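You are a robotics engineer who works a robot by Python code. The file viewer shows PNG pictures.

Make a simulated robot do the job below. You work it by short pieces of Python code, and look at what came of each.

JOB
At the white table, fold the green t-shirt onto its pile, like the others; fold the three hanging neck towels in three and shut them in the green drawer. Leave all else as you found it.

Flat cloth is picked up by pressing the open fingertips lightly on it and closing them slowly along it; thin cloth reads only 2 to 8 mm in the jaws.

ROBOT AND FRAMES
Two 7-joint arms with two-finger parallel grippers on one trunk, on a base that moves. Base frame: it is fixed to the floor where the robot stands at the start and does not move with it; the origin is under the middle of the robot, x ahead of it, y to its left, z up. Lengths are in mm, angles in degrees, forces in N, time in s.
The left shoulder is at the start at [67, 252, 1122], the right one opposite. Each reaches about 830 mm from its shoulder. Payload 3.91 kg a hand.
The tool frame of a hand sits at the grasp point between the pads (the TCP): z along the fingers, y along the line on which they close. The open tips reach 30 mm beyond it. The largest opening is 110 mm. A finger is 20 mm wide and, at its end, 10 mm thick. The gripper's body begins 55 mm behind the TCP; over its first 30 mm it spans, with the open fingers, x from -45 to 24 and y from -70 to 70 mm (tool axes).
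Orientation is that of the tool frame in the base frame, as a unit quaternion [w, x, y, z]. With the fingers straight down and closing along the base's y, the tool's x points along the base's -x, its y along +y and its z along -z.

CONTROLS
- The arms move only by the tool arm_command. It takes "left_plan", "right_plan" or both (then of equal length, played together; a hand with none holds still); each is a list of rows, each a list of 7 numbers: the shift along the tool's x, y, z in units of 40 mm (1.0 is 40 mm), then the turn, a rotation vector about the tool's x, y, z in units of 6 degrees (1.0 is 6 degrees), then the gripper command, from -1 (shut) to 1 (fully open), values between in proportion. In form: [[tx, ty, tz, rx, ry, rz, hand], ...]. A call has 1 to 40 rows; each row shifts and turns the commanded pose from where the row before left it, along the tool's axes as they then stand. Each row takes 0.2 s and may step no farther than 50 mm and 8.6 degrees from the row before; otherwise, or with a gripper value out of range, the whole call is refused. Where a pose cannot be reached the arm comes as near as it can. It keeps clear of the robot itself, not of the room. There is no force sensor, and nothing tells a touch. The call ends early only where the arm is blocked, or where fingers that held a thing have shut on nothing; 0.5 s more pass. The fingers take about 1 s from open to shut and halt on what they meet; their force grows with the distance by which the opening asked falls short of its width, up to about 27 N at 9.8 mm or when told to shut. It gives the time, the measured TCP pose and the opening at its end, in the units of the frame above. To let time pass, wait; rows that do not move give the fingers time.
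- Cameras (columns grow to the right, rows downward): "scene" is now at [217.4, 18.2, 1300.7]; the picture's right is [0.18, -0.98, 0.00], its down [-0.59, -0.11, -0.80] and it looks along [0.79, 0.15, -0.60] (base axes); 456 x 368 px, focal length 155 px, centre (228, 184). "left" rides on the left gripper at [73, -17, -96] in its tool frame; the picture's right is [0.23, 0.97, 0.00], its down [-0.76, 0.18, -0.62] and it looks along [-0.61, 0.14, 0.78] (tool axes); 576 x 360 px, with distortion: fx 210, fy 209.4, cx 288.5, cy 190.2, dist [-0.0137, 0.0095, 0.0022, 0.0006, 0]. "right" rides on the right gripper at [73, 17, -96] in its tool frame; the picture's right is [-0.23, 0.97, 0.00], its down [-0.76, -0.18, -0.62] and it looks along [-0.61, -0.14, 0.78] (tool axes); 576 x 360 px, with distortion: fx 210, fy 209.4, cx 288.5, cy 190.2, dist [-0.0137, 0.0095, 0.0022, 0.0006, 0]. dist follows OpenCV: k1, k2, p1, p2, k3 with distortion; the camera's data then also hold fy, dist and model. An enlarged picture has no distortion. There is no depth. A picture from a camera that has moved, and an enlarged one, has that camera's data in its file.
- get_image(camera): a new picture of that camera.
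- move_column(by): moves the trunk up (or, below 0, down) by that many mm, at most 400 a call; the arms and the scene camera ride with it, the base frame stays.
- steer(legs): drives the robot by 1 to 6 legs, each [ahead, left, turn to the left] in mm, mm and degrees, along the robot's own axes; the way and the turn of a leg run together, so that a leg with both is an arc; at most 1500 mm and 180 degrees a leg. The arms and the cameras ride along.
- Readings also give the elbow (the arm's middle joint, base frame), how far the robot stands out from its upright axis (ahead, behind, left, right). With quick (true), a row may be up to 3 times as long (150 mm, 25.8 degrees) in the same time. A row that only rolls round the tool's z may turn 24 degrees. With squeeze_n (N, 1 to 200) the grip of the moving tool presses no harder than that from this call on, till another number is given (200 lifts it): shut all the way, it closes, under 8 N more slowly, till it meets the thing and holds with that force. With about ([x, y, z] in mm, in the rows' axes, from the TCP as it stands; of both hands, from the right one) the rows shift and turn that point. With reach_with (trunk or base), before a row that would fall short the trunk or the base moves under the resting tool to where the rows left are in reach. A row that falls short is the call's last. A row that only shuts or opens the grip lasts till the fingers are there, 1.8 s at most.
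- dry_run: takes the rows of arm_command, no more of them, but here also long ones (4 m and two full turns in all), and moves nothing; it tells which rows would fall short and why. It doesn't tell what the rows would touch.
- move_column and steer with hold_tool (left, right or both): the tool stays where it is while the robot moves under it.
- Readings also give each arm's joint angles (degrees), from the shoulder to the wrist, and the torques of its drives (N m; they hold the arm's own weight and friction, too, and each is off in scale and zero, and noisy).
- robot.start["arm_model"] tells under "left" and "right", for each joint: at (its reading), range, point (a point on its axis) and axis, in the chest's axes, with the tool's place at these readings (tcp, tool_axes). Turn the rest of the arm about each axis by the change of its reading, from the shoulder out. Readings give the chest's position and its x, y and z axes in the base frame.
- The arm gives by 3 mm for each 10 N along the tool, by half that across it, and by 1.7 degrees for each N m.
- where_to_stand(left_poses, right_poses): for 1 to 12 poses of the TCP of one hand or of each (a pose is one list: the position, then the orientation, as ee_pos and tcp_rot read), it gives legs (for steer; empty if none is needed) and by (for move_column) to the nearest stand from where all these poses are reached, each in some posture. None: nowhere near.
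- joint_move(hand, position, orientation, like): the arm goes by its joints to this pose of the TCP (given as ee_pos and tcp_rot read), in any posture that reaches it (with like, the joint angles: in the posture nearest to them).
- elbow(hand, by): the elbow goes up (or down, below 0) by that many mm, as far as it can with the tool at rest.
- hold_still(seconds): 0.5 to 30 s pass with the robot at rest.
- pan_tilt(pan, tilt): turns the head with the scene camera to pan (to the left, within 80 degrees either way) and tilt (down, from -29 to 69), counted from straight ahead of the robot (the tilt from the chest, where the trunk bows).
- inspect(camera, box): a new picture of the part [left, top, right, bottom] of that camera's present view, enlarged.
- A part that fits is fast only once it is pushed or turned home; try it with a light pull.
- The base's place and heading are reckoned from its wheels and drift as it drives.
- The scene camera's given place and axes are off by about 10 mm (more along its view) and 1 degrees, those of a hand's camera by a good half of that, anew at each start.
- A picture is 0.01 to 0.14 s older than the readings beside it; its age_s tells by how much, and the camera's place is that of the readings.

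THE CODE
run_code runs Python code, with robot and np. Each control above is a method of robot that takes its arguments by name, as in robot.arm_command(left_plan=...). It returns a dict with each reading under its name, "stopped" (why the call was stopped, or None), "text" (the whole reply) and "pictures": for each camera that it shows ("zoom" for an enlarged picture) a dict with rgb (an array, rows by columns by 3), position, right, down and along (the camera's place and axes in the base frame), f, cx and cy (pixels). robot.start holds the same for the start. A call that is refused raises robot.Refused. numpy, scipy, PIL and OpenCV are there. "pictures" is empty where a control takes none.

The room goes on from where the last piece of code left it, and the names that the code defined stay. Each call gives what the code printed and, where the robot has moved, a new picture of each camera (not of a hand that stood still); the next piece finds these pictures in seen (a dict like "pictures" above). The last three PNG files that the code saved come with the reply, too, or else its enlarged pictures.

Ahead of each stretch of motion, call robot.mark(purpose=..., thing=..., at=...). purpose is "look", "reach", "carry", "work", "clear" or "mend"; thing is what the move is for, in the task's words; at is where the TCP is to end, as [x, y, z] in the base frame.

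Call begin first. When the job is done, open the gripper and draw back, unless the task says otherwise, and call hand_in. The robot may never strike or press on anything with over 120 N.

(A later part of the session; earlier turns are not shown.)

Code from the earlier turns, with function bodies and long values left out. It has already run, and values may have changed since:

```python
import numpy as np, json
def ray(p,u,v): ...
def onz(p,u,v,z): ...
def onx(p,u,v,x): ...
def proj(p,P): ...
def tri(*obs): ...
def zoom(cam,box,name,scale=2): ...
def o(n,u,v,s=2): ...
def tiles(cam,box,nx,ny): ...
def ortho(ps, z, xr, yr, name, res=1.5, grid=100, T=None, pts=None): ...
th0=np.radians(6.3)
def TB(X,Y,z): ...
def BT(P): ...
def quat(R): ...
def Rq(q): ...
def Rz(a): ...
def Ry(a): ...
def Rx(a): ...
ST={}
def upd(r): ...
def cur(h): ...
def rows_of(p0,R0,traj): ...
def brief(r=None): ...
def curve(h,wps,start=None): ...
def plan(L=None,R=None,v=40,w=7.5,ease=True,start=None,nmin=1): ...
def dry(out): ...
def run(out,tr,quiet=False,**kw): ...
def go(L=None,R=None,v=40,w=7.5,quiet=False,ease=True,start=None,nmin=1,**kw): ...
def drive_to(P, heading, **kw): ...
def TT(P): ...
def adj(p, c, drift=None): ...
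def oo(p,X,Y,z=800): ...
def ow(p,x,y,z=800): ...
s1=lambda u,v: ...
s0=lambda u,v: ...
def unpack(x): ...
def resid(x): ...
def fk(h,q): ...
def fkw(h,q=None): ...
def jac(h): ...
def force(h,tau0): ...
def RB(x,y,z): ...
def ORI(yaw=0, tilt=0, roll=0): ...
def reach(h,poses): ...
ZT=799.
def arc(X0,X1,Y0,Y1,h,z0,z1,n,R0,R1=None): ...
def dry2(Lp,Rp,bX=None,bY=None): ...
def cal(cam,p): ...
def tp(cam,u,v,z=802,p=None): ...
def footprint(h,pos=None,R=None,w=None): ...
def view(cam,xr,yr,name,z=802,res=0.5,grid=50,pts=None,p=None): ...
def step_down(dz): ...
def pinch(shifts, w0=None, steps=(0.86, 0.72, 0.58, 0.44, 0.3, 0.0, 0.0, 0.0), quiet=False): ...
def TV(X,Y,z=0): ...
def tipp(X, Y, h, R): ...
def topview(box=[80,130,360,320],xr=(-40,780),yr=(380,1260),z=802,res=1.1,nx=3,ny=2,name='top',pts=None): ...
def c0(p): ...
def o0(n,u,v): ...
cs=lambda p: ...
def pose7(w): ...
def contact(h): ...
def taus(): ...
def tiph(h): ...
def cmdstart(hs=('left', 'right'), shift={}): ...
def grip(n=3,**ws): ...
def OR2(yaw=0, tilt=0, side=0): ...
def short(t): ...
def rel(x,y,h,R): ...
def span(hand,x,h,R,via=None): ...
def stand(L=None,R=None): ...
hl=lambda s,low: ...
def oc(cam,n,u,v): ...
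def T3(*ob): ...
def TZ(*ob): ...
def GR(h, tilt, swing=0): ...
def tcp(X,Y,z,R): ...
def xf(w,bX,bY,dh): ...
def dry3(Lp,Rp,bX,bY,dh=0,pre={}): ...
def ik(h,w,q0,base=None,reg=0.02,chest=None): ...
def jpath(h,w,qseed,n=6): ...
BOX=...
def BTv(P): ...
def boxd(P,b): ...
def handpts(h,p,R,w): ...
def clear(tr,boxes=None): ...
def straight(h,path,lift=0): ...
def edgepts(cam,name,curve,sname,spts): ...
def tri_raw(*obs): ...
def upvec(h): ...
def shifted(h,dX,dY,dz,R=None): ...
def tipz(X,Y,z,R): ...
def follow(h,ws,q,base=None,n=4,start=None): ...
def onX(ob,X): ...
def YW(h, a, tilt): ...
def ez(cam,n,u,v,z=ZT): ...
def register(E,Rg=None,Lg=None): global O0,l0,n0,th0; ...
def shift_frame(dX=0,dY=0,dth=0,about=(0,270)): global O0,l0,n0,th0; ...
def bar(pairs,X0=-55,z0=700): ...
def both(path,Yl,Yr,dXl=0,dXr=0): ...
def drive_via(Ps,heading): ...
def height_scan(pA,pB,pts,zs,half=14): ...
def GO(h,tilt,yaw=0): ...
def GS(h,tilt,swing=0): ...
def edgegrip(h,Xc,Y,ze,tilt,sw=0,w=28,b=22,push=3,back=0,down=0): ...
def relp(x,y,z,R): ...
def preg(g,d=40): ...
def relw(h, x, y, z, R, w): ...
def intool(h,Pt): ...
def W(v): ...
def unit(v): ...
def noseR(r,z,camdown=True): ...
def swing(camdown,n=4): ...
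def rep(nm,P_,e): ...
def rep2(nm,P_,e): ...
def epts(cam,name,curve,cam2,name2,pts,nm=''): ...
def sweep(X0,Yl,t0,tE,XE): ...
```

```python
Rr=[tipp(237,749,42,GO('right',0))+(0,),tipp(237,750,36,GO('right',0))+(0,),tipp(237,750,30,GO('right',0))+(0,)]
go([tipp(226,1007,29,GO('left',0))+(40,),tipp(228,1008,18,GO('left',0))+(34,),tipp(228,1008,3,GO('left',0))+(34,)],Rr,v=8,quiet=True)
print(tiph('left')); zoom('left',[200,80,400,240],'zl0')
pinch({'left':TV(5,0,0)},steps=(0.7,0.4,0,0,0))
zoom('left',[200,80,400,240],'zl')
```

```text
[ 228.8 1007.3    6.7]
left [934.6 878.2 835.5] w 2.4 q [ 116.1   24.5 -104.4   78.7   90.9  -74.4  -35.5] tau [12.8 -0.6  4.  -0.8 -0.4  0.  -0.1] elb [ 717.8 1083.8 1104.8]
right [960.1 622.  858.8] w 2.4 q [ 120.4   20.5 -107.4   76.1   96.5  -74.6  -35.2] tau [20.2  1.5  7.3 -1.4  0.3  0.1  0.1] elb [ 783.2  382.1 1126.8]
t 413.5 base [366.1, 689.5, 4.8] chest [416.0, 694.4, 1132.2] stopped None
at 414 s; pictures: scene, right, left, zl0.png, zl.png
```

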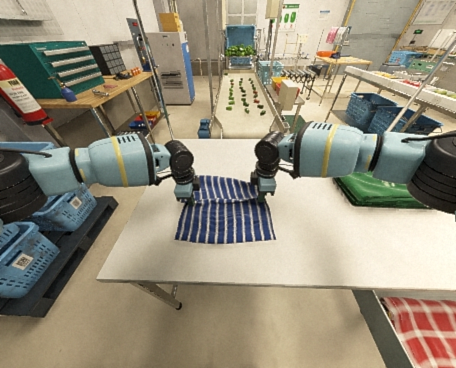

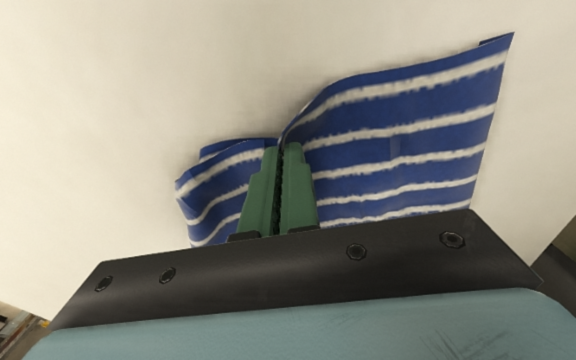

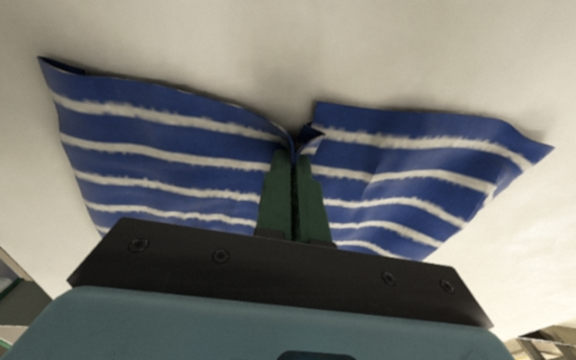

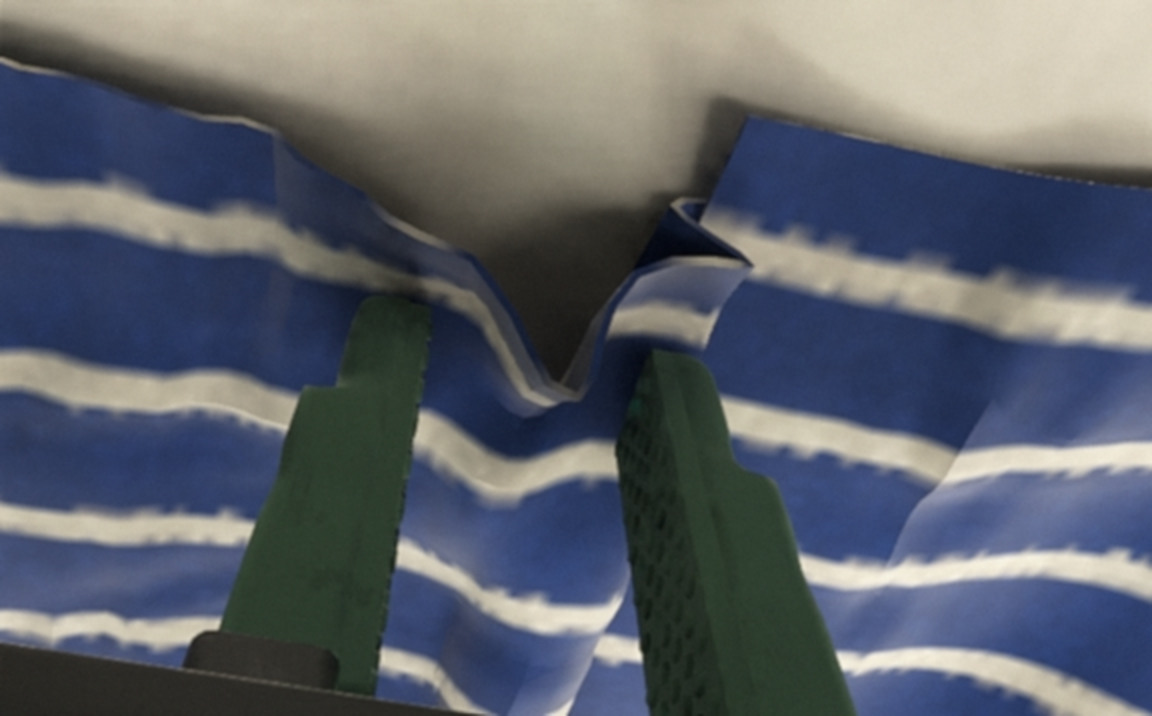

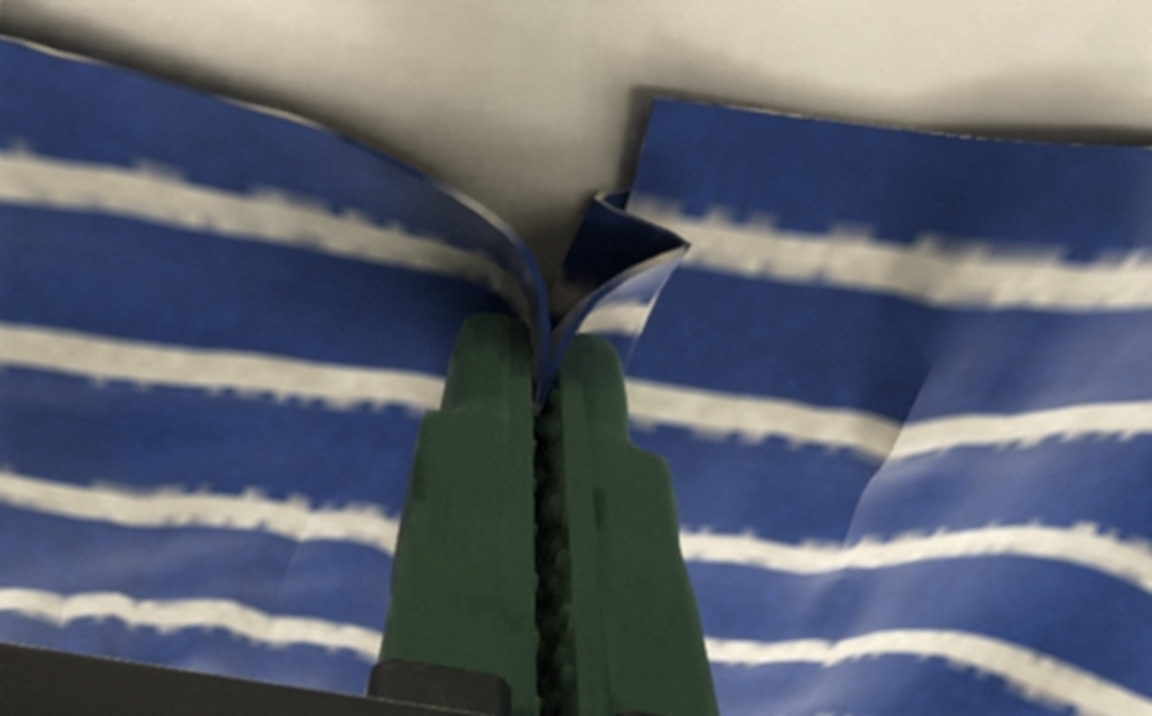

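```python
lf=[(228,870,0),(205,985,4),(160,1110,13),(110,1230,22)]
La=[tipz(x,y,z-12,GO('left',t)) for (x,z,t),y in zip(lf,(1006,1003,998,994))]
Ra=[tipz(x+d,y,z,GO('right',t)) for (x,z,t),y,d in zip(lf,(750,747,742,738),(3,2,0,0))]
out,tr=plan(La,Ra,v=24,start=cmdstart()); d=dry(out); print(d)
if d.startswith('every'):
    robot.mark(purpose='carry',thing='blue neck towel',at=[float(v) for v in La[-1][0]])
    run(out,tr); print(tiph('left'),tiph('right'))
```

```text
every row is in reach
left err [ 3.3 -0.4  1.3] ang 0.5
right err [-0.9  1.1 -0.1] ang 0.1
left [ 805.7  853.3 1247.1] w 2.4 q [ 157.7   31.8  -84.6  101.4  108.4 -101.3  -18. ] tau [10.7 -1.   4.5 -3.5 -0.6  0.2 -0. ] elb [ 628.  1116.  1316.2]
right [ 822.9  599.7 1257.7] w 2.4 q [161.8  32.1 -88.1 100.8 110.9 -99.4 -19.4] tau [12.6  0.9  5.8 -5.1 -0.3  0.3  0. ] elb [ 681.  311. 1330.]
t 418.0 base [366.1, 689.5, 4.8] chest [416.8, 694.8, 1132.3] stopped None
[113.  993.4 420.2] [109.2 739.2 430.9]
at 418 s; pictures: scene, right, left
```

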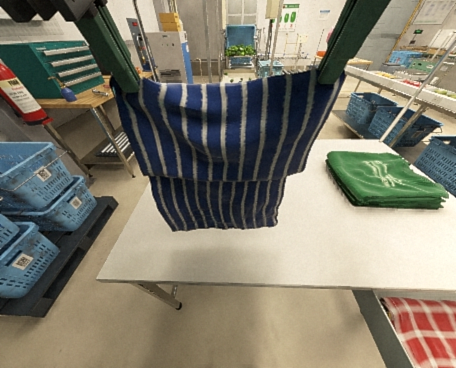

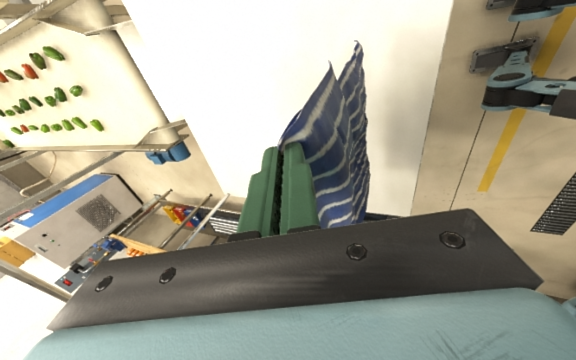

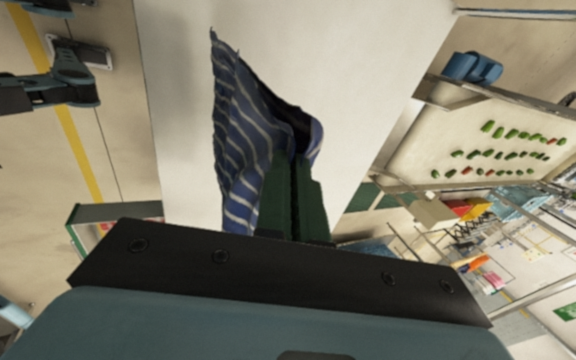

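```python
robot.mark(purpose='carry',thing='blue neck towel',at=[float(v) for v in TB(-215,400,1247)])
drive_to(TB(-676,270,0),np.degrees(th0))
brief(); print(BT(ST['robot x, y, heading'][:2]), tiph('left'), tiph('right'))
view('left',(-360,60),(0,560),'vl',z=763,res=0.55)
view('right',(-360,60),(0,560),'vr',z=763,res=0.55)
zoom('scene',[130,150,330,310],'z1')
```

```text
leg [-326.3 -596.8] -0.007570584645685052 -> [91.3, 84.2, 5.5] None
left [ 528.1  253.2 1247. ] w 2.4 q [ 157.7   31.8  -84.7  101.4  108.4 -101.2  -18. ] tau [10.1 -0.6  4.2 -3.8 -0.6  0.1 -0. ] elb [ 349.   514.1 1316.1]
right [ 547.6    0.1 1257.6] w 2.4 q [161.8  32.2 -88.2 100.8 110.8 -99.4 -19.4] tau [13.   0.   5.8 -5.1 -0.3  0.3  0.1] elb [ 408.1 -288.9 1330. ]
t 424.0 base [91.3, 84.2, 5.5] chest [140.5, 91.7, 1132.3] stopped None
[-674.1  286.6] [-213.7  418.6  420.1] [-215.2  164.8  430.8]
at 425 s; pictures: scene, right, left, vl.png, vr.png, z1.png
```

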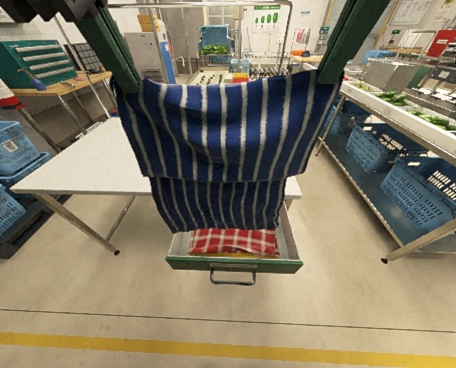

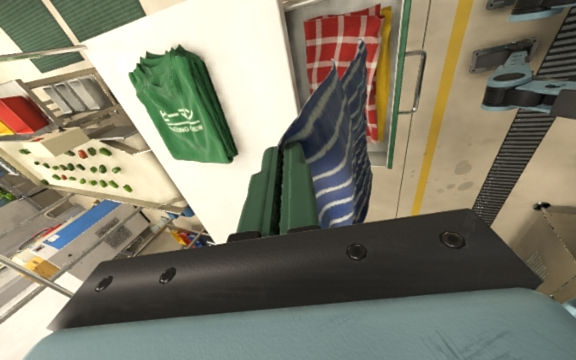

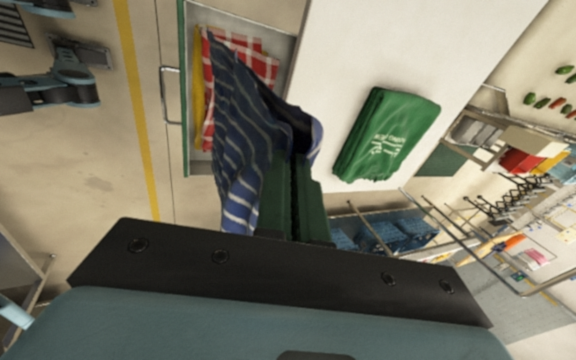

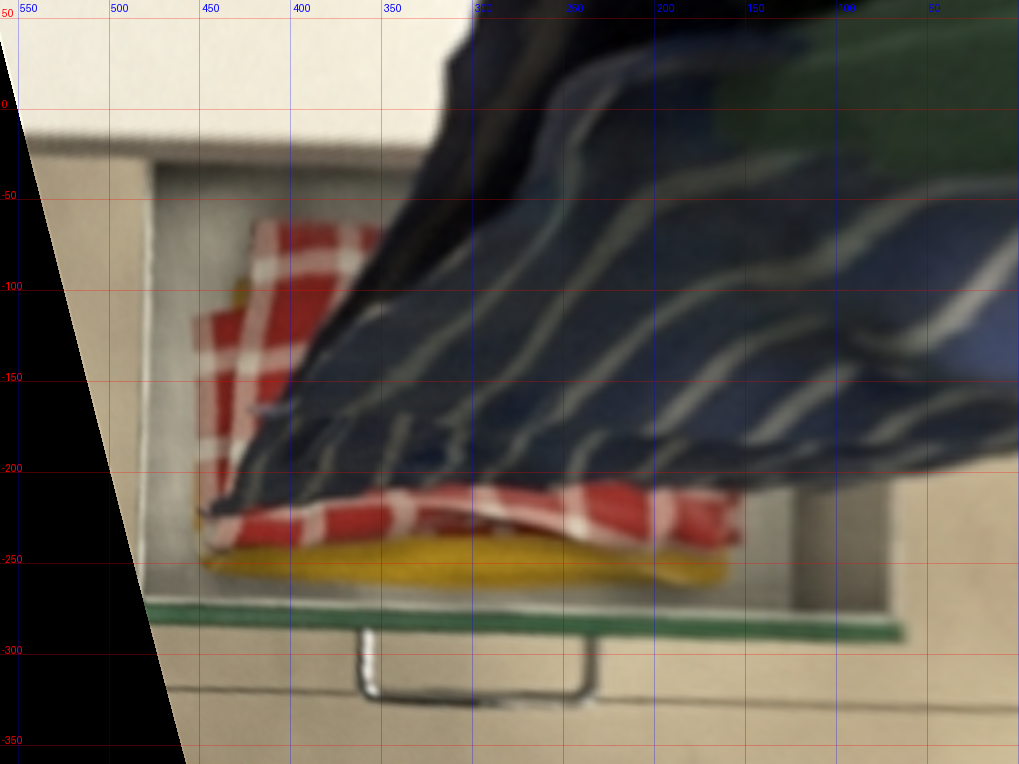

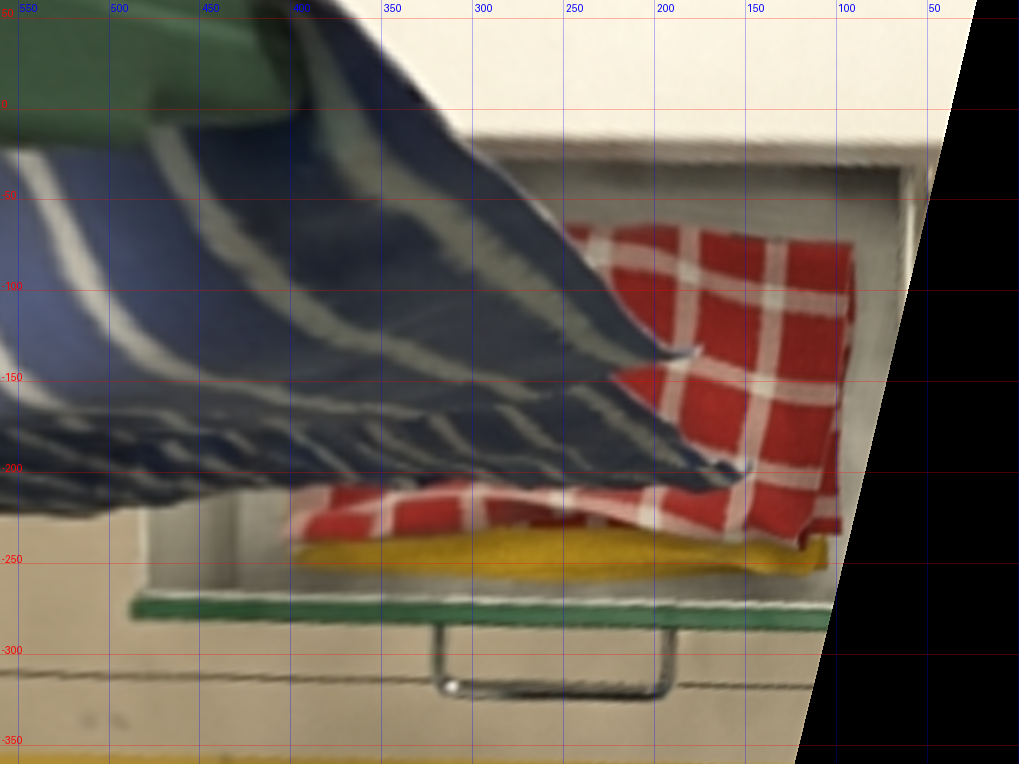

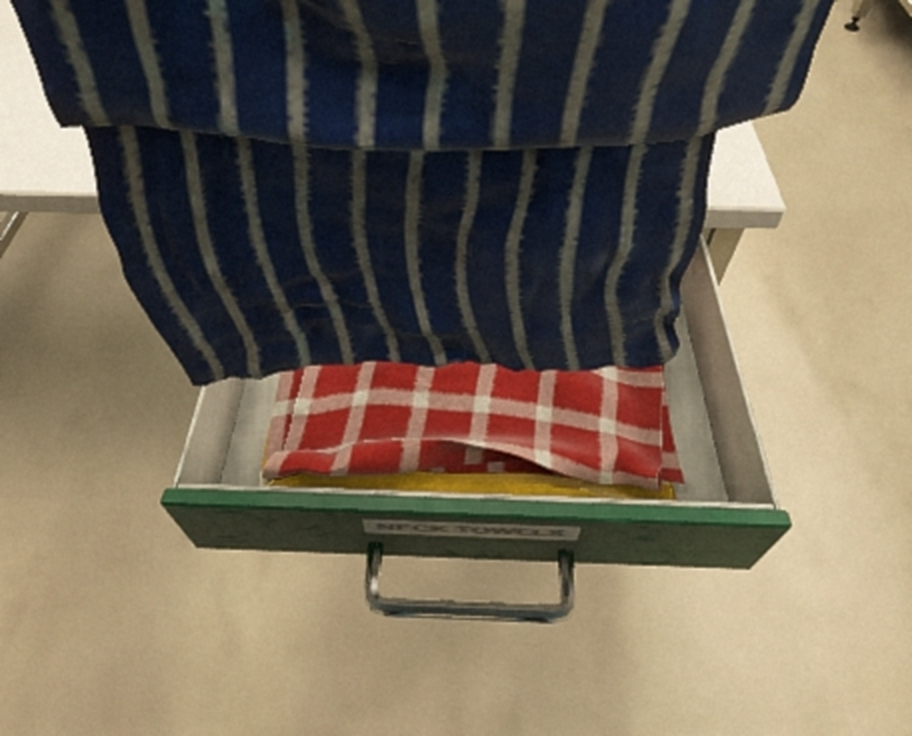

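```python
zoom('left',[170,10,300,110],'zl'); zoom('right',[290,0,420,100],'zr')
```

```text
at 425 s; pictures: zl.png, zr.png
```

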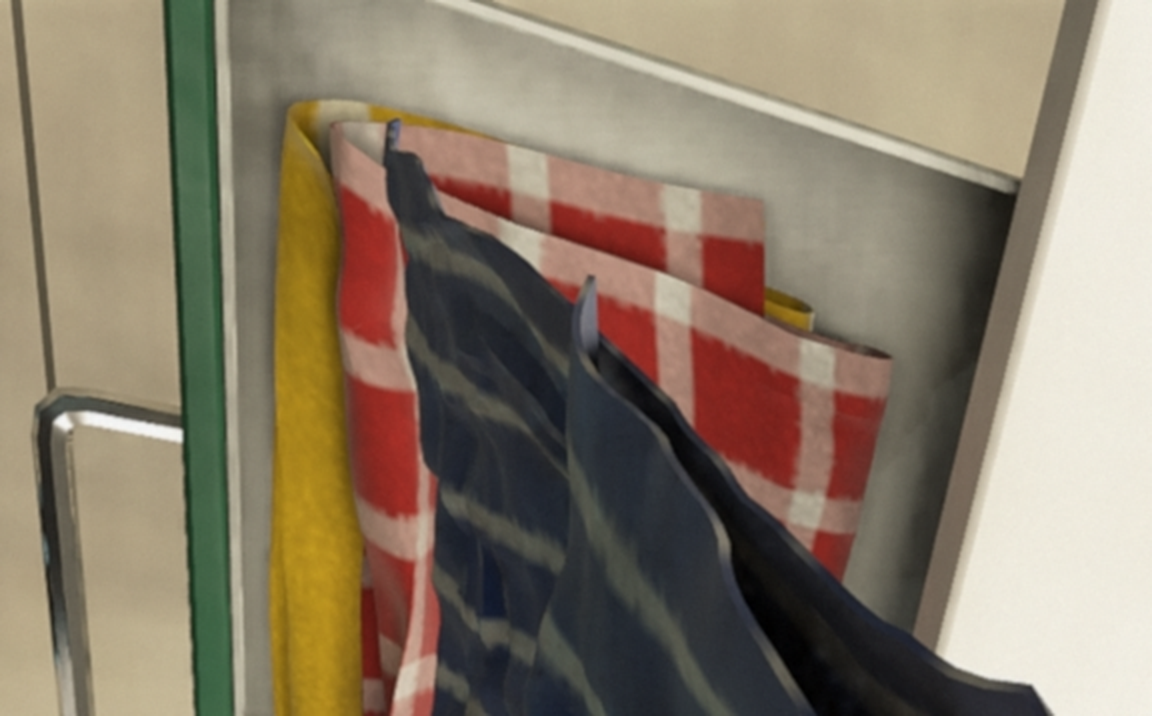

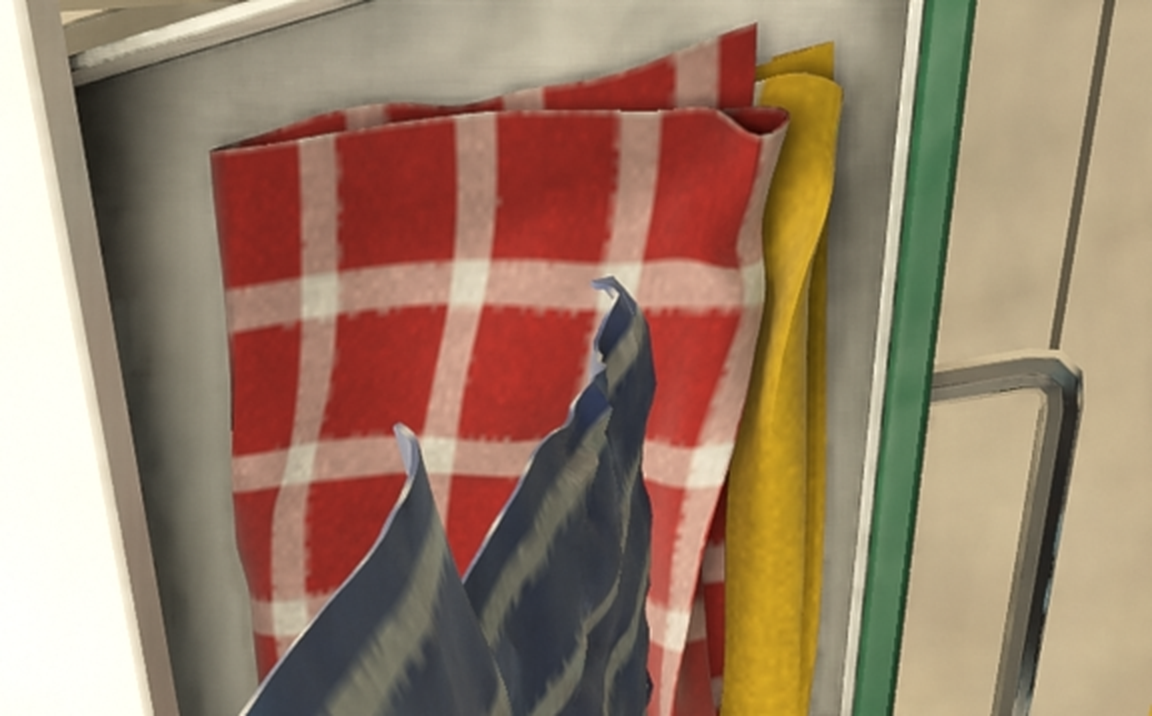

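```python
tL=tiph('left')+[0,0,ZT]; tR=tiph('right')+[0,0,ZT]; print(tL,tR)
rep2('tailL',*TZ(oc('left','zl',393,120),oc('scene','z1',193,385)))
rep2('tailR',*TZ(oc('right','zr',605,279),oc('scene','z1',677,355)))
rep2('flapL',*TZ(oc('left','zl',590,276),oc('scene','z1',62,125)))
rep2('flapR',*TZ(oc('right','zr',402,427),oc('scene','z1',794,107)))
rep2('red corner bottom R',*TZ(oc('right','zr',757,24),oc('scene','z1',685,482)))
rep2('red cross',*TZ(oc('right','zr',621,283),oc('scene','z1',608,426)))
rep2('red fold L',*TZ(oc('left','zl',333,125),oc('scene','z1',265,460)))
rep2('red fold mid',*TZ(oc('right','zr',673,625),oc('scene','z1',485,446)))
rep2('panel corner R (766)',BT(ez('scene','z1',790,514,766)),0); rep2('panel corner L',BT(ez('scene','z1',163,492,766)),0)
```

```text
[-213.7  418.6 1219.1] [-215.2  164.8 1229.8]
tailL [-233.5  457.4  846.1] [1.5, 1.5] dL 376 dR 483
tailR [-206.7  138.6  840.8] [2.2, 2.2] dL 471 dR 390
flapL [-225.2  459.6 1067.1] [0.6, 0.6] dL 158 dR 337
flapR [-205.   131.6 1060. ] [0.5, 0.5] dL 328 dR 173
red corner bottom R [-228.5   98.3  671.6] [0.7, 0.7] dL 634 dR 562
red cross [-188.4  157.7  686.4] [0.3, 0.3] dL 594 dR 544
red fold L [-235.2  439.4  718.2] [4.4, 4.4] dL 502 dR 581
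red fold mid [-210.5  265.4  702.1] [3.1, 3.1] dL 539 dR 537
panel corner R (766) [-284.6   61.5  766. ] 0 dL 581 dR 480
panel corner L [-273.3  490.3  766. ] 0 dL 463 dR 570
at 425 s; pictures: none, as the robot has not moved
```

```python
l1=[(-219,1165,20),(-228,1108,18),(-232,1082,16),(-206,1064,14),(-128,988,10),(-50,905,6)]
yc=[268,263,263,263,264,265]; yaw=[4,6,6,6,4,3]
Lp=[tipz(x+e,c+127.5,z-11,GO('left',t)) for (x,z,t),c,e in zip(l1,yc,yaw)]
Rp=[tipz(x-e,c-127.5,z,GO('right',t)) for (x,z,t),c,e in zip(l1,yc,yaw)]
out,tr=plan(Lp,Rp,v=17); d=dry(out); print(len(out['left']),d,clear(tr))
if d.startswith('every'):
    robot.mark(purpose='work',thing='blue neck towel (fold in three into the green drawer)',at=[float(v) for v in Lp[-1][0]])
    run(out,tr); zoom('scene',[130,150,330,310],'z1')
    view('left',(-300,20),(40,500),'vl',z=700,res=0.5)
    view('right',(-300,20),(40,500),'vr',z=700,res=0.5)
```

```text
26 every row is in reach {}
left err [ 0.2 -0.7 -0.4] ang 0.3
right err [ 0.2 -0.7 -0.9] ang 0.2
left [704.5 241.2 923.4] w 2.4 q [ 123.3   16.8 -101.4   69.8   93.5  -78.9  -38. ] tau [15.5 -0.8  5.5 -0.9 -0.1 -0.  -0.1] elb [ 454.   441.1 1148. ]
right [719.8 -13.5 933.9] w 2.4 q [ 126.    25.8 -103.2   77.    94.6  -78.6  -39. ] tau [19.6  0.2  8.1 -2.2  0.2 -0.1  0.1] elb [ 501. -248. 1160.]
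t 431.3 base [91.2, 84.1, 5.5] chest [140.5, 91.5, 1132.3] stopped None
at 432 s; pictures: scene, right, left, z1.png, vl.png, vr.png
```

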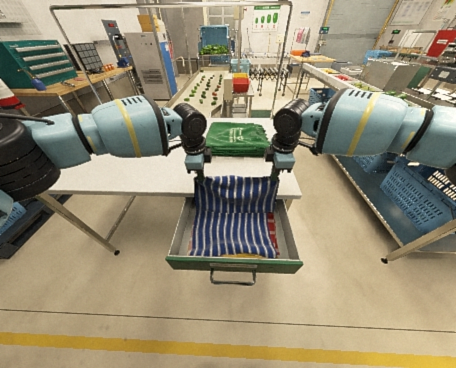

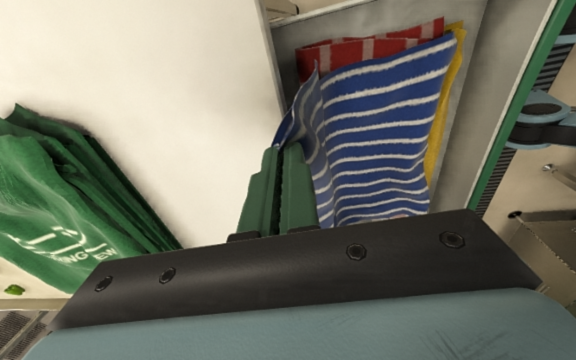

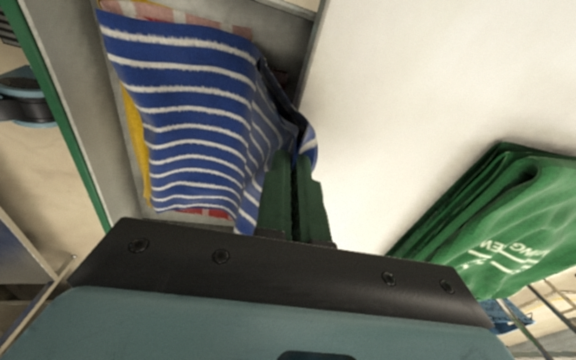

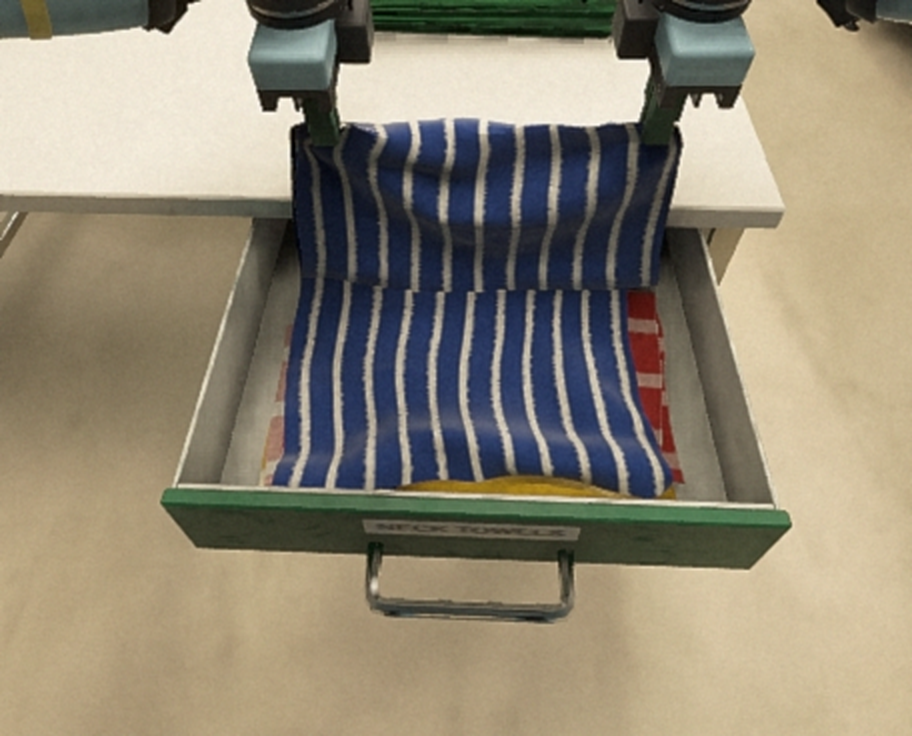

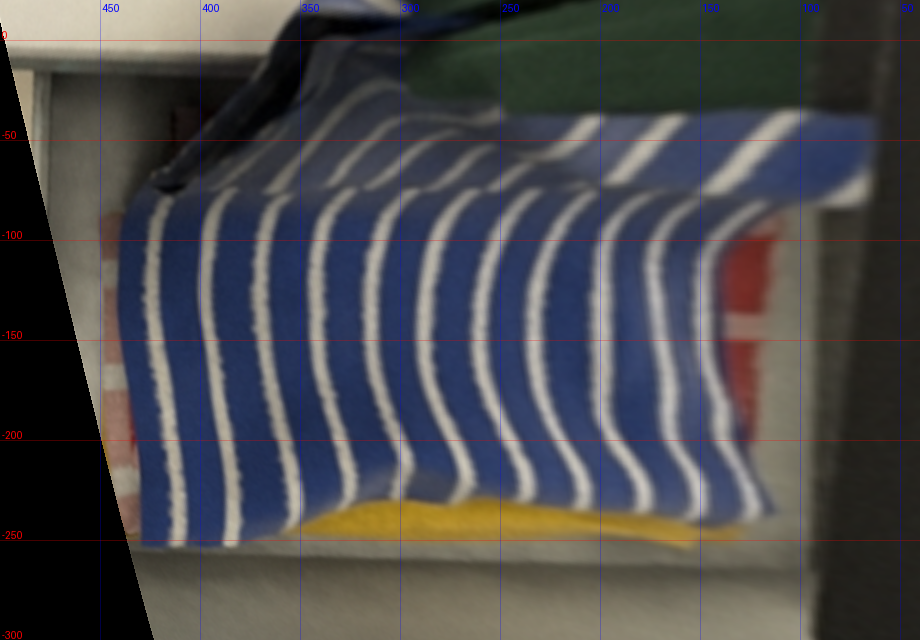

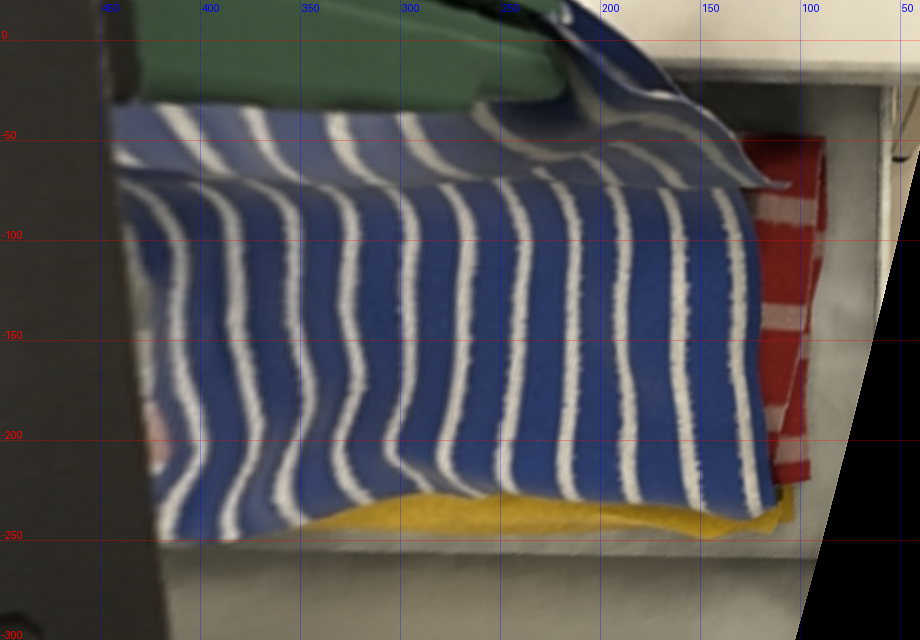

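```python
l2R=[(-68,886,8),(-138,812,12),(-210,742,15)]; l2L=[(-62,875,8),(-131,802,12),(-200,736,15)]
Lp=[tipz(x,268+127.5,z,GO('left',t)) for (x,z,t) in l2L]
Rp=[tipz(x,268-127.5,z,GO('right',t)) for (x,z,t) in l2R]
out,tr=plan(Lp,Rp,v=20); d=dry(out); print(len(out['left']),d,clear(tr))
if d.startswith('every'):
    run(out,tr); zoom('scene',[130,150,330,310],'z1'); print(tiph('left'),tiph('right'))
```

```text
13 every row is in reach {'left:drawer': (36, 12), 'right:drawer': (26, 12)}
left err [ 0.1 -1.2  0.7] ang 0.4
right err [-0.1 -0.   0.3] ang 0.2
left [547.  230.5 765.7] w 2.4 q [ 112.6   26.8 -114.9  109.4   59.3  -66.     2.9] tau [12.7 -0.5  5.6  1.2 -0.3 -0.1 -0.1] elb [ 429.1  496.9 1080.9]
right [558.2 -23.3 771.3] w 2.4 q [ 114.3   35.7 -117.2  116.1   56.4  -64.9    2.4] tau [14.7  1.4  6.2  0.7 -0.1 -0.  -0. ] elb [ 479.9 -304.1 1091. ]
t 434.7 base [91.2, 84.1, 5.5] chest [140.7, 91.4, 1131.9] stopped None
[-200.2  394.3  -62.3] [-210.   140.6  -56.7]
at 435 s; pictures: scene, right, left, z1.png
```

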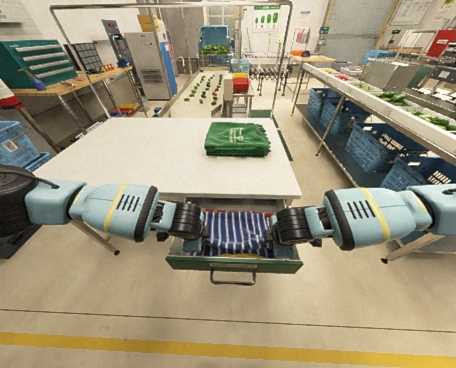

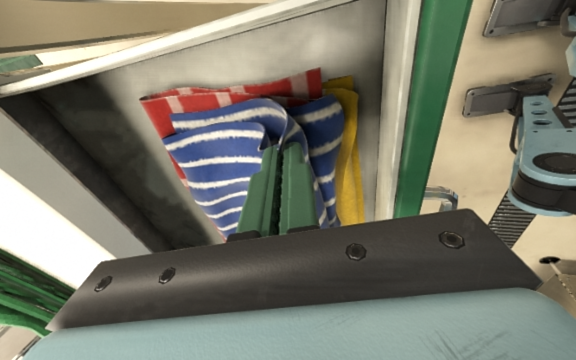

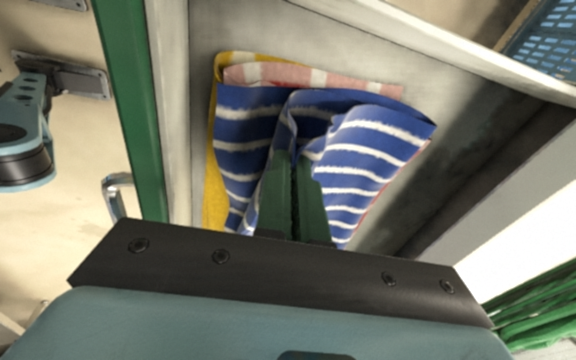

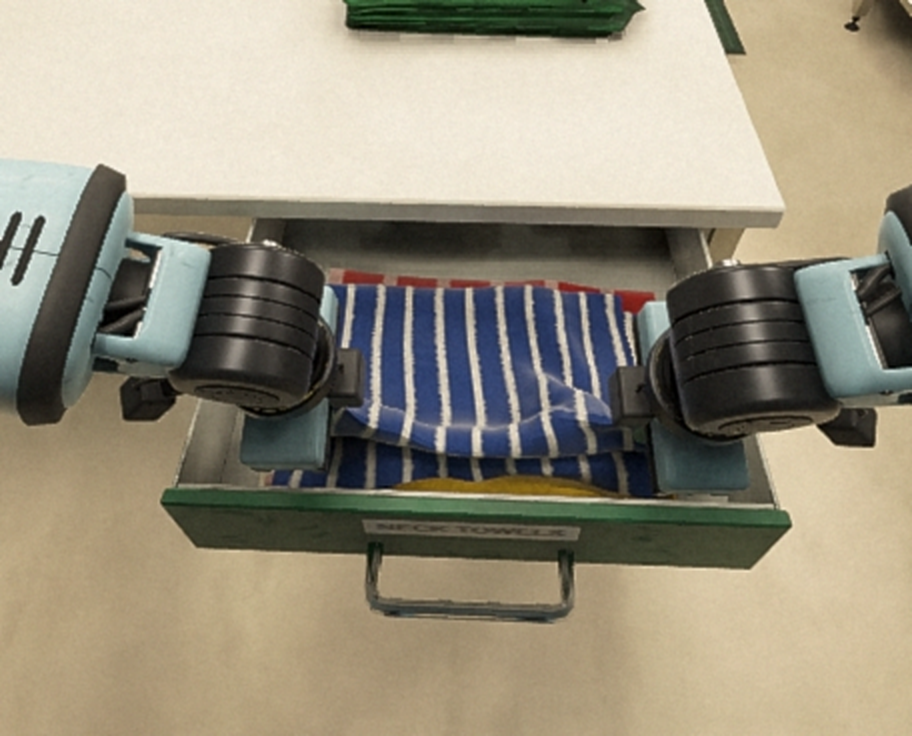

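```python
go([tipz(-217,395,731,GO('left',15))],[tipz(-219,140.5,735,GO('right',15))],v=12,quiet=True)
Lp=[tipz(-217,395,795,GO('left',15))+(22,),tipz(-205,397,885,GO('left',18))+(24,)]
Rp=[tipz(-219,140.5,795,GO('right',15))+(22,),tipz(-207,140.5,885,GO('right',18))+(24,)]
robot.mark(purpose='clear',thing='blue neck towel',at=[float(v) for v in Lp[-1][0]])
grip(2,left=20,right=20)
go(Lp,Rp,v=30)
view('left',(-300,20),(40,500),'vl',z=710,res=0.5)
view('right',(-300,20),(40,500),'vr',z=710,res=0.5)
zoom('scene',[150,170,310,298],'z1')
```

```text
left err [-0.6 -1.   0.2] ang 0.1
right err [-0.8 -0.6  0.1] ang 0.2
left [539.7 231.6 913.7] w 23.0 q [ 127.8   31.6 -105.8  121.4   73.   -76.8    2.5] tau [12.1 -0.6  5.6 -0.9 -0.5 -0.1 -0.1] elb [ 417.1  519.9 1165. ]
right [559.  -23.7 913.6] w 23.5 q [ 130.7   40.2 -109.6  125.9   72.5  -74.1   -0.8] tau [14.5  0.4  6.4 -1.2 -0.1  0.  -0. ] elb [ 465.9 -325.9 1172.1]
t 438.2 base [91.2, 84.1, 5.5] chest [141.0, 91.5, 1131.7] stopped None
at 438 s; pictures: scene, right, left, vl.png, vr.png, z1.png
```

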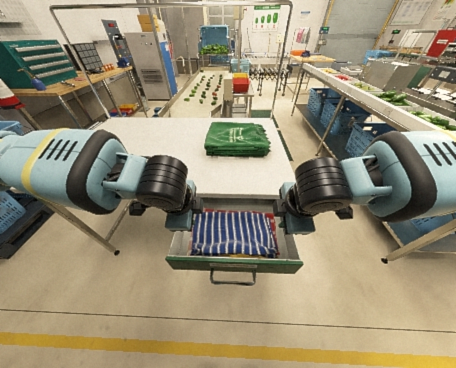

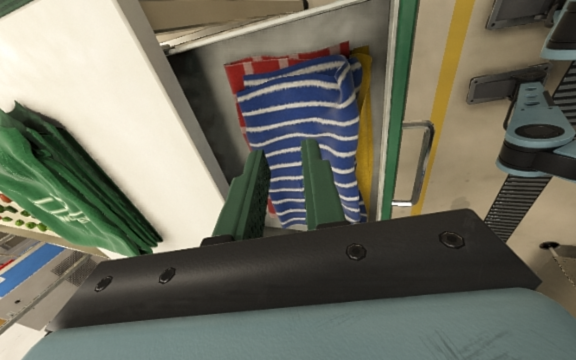

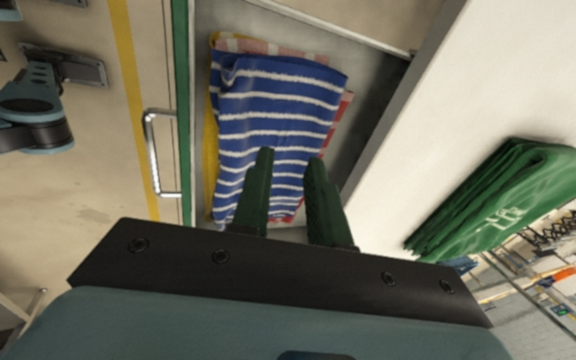

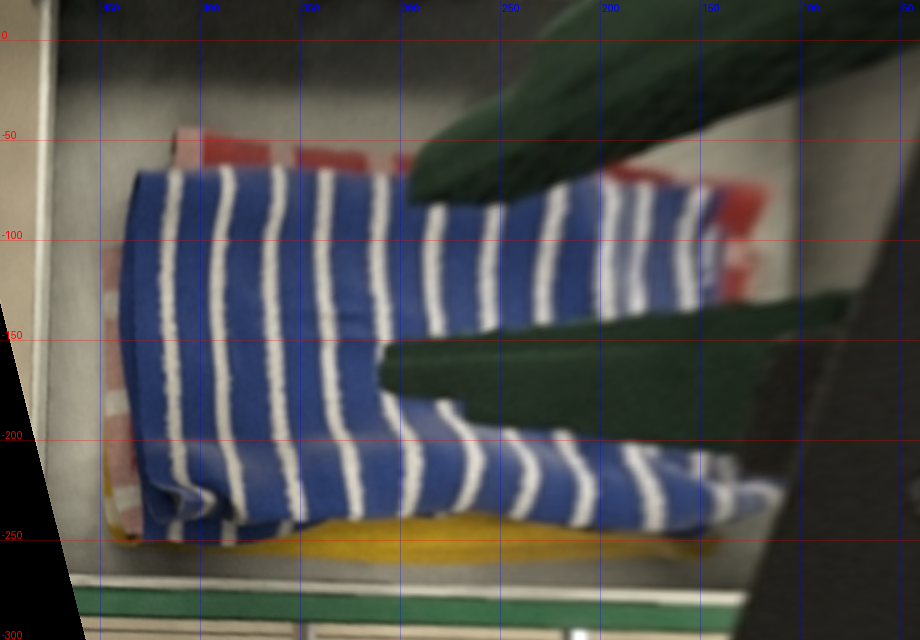

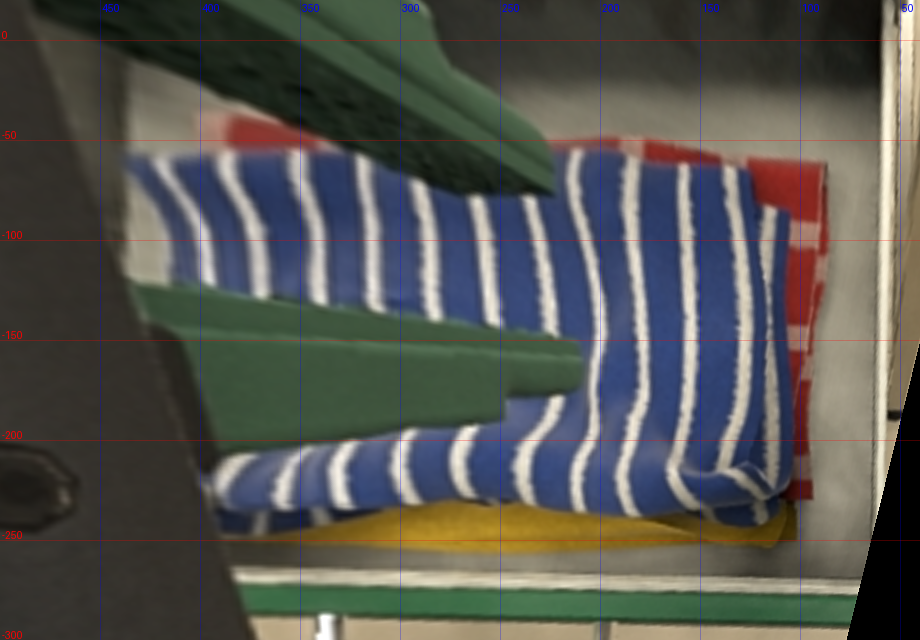

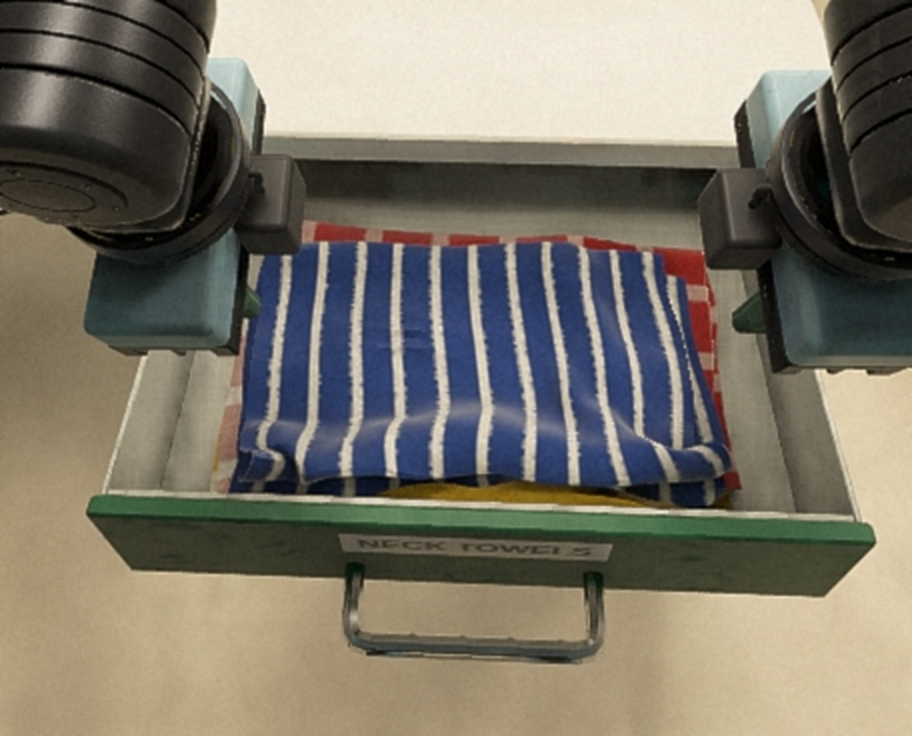

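```python
pL=cal('left',robot.get_image(camera='left')['pictures']['left']); pR=cal('right',robot.get_image(camera='right')['pictures']['right'])
zoom('left',[120,30,270,240],'zl'); zoom('right',[300,30,450,240],'zr')
```

```text
at 438 s; pictures: zl.png, zr.png
```

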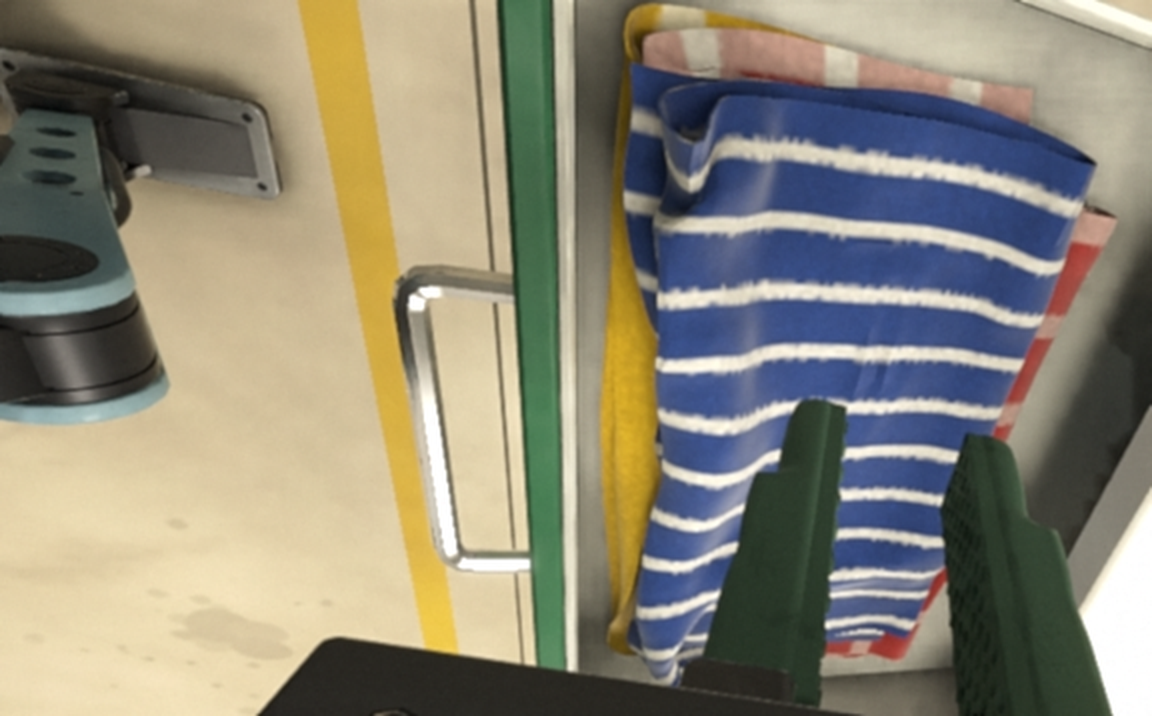

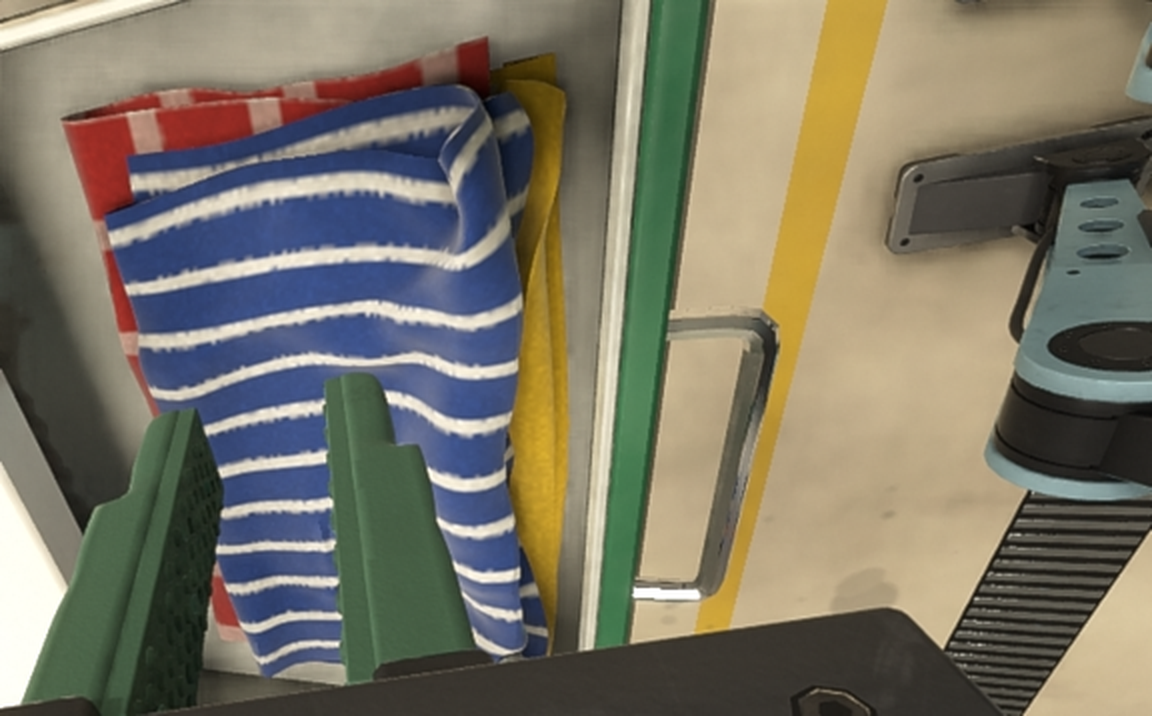

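```python
print('post L',TZ(oc('left','zl',455,283),oc('right','zr',680,590)))
print('post R',TZ(oc('left','zl',485,562),oc('right','zr',735,323)))
print('corner L',TZ(oc('left','zl',412,285),oc('right','zr',708,587)),'corner R',TZ(oc('left','zl',452,558),oc('right','zr',762,332)))
for n,a,b_ in [('s2',(700,225),(500,648)),('s3',(700,297),(495,612)),('s4',(700,365),(485,577)),('s5',(705,425),(475,532)),('s6',(700,480),(472,484)),('s7',(695,525),(470,428)),('s8',(685,566),(470,372)),('s9',(675,610),(470,323)),('s10',(662,655),(458,263)),('s11',(675,680),(455,185))]:
    print(n,TZ(oc('left','zl',*a),oc('right','zr',*b_)))
print('back',TZ(oc('left','zl',990,414),oc('right','zr',230,514)))
```

```text
post L (array([-310.7,  343.9,  700. ]), [0.8, 0.8])
post R (array([-315.1,  203.6,  699.8]), [0.5, 0.5])
corner L (array([-323.8,  341.4,  699.8]), [1.9, 1.9]) corner R (array([-326.4,  207.8,  700.8]), [2.6, 2.6])
s2 (array([-224.1,  382.4,  713.9]), [1.5, 1.5])
s3 (array([-222.3,  354.5,  713. ]), [1.3, 1.3])
s4 (array([-219.8,  326.1,  715.8]), [2.3, 2.3])
s5 (array([-215.9,  296.5,  715. ]), [1.8, 1.8])
s6 (array([-216.3,  266.6,  715.8]), [1.7, 1.7])
s7 (array([-216.8,  237.4,  713.5]), [1.4, 1.4])
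s8 (array([-219.4,  209.8,  713.6]), [2.2, 2.2])
s9 (array([-223. ,  184.8,  721.2]), [3.1, 3.1])
s10 (array([-225.4,  158. ,  729.6]), [7.0, 7.0])
s11 (array([-221.4,  132.5,  726. ]), [2.6, 2.6])
back (array([-65.9, 302.3, 697. ]), [1.9, 1.9])
at 438 s; pictures: none, as the robot has not moved
```

```python
def pushplan(Yp,t0,t1):
    Ra=[tipz(-275,(140+Yp)/2,850,GO('right',24))+(10,),tipz(-303,Yp-8,785,GO('right',t0-2))+(0,),tipz(-303,Yp,738,GO('right',t0))+(0,)]
    La=[tipz(-215,440,915,GO('left',20))+(50,),tipz(-225,480,940,GO('left',22))+(70,),tipz(-230,500,950,GO('left',24))+(80,)]
    Rb=[tipz(-285,Yp,737,GO('right',t0))+(0,),tipz(-170,Yp,735,GO('right',(t0+t1)/2))+(0,),tipz(-48,Yp,735,GO('right',t1))+(0,)]
    return La,Ra,Rb
for a in [(268,32,45),(240,35,45)]:
    La,Ra,Rb=pushplan(*a)
    out,tr=plan(La+[La[-1]]*3,Ra+Rb,v=30); print(a,len(out['left']),short(dry(out)),clear(tr,{k:BOX[k] for k in('table',)}))
BOX2={'panel':((-287,-268),(61,490),(672,766)),'handle':((-332,-285),(198,350),(696,710))}
La,Ra,Rb=pushplan(268,32,45); out,tr=plan(La,Ra,v=30); print(clear(tr,BOX2))
```

```text
(268, 32, 45) 18 OK {'right:table': (34, 17)}
(240, 35, 45) 17 OK {'right:table': (34, 16)}
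{'right:panel': (6, 9), 'right:handle': (22, 9)}
at 438 s; pictures: scene
```

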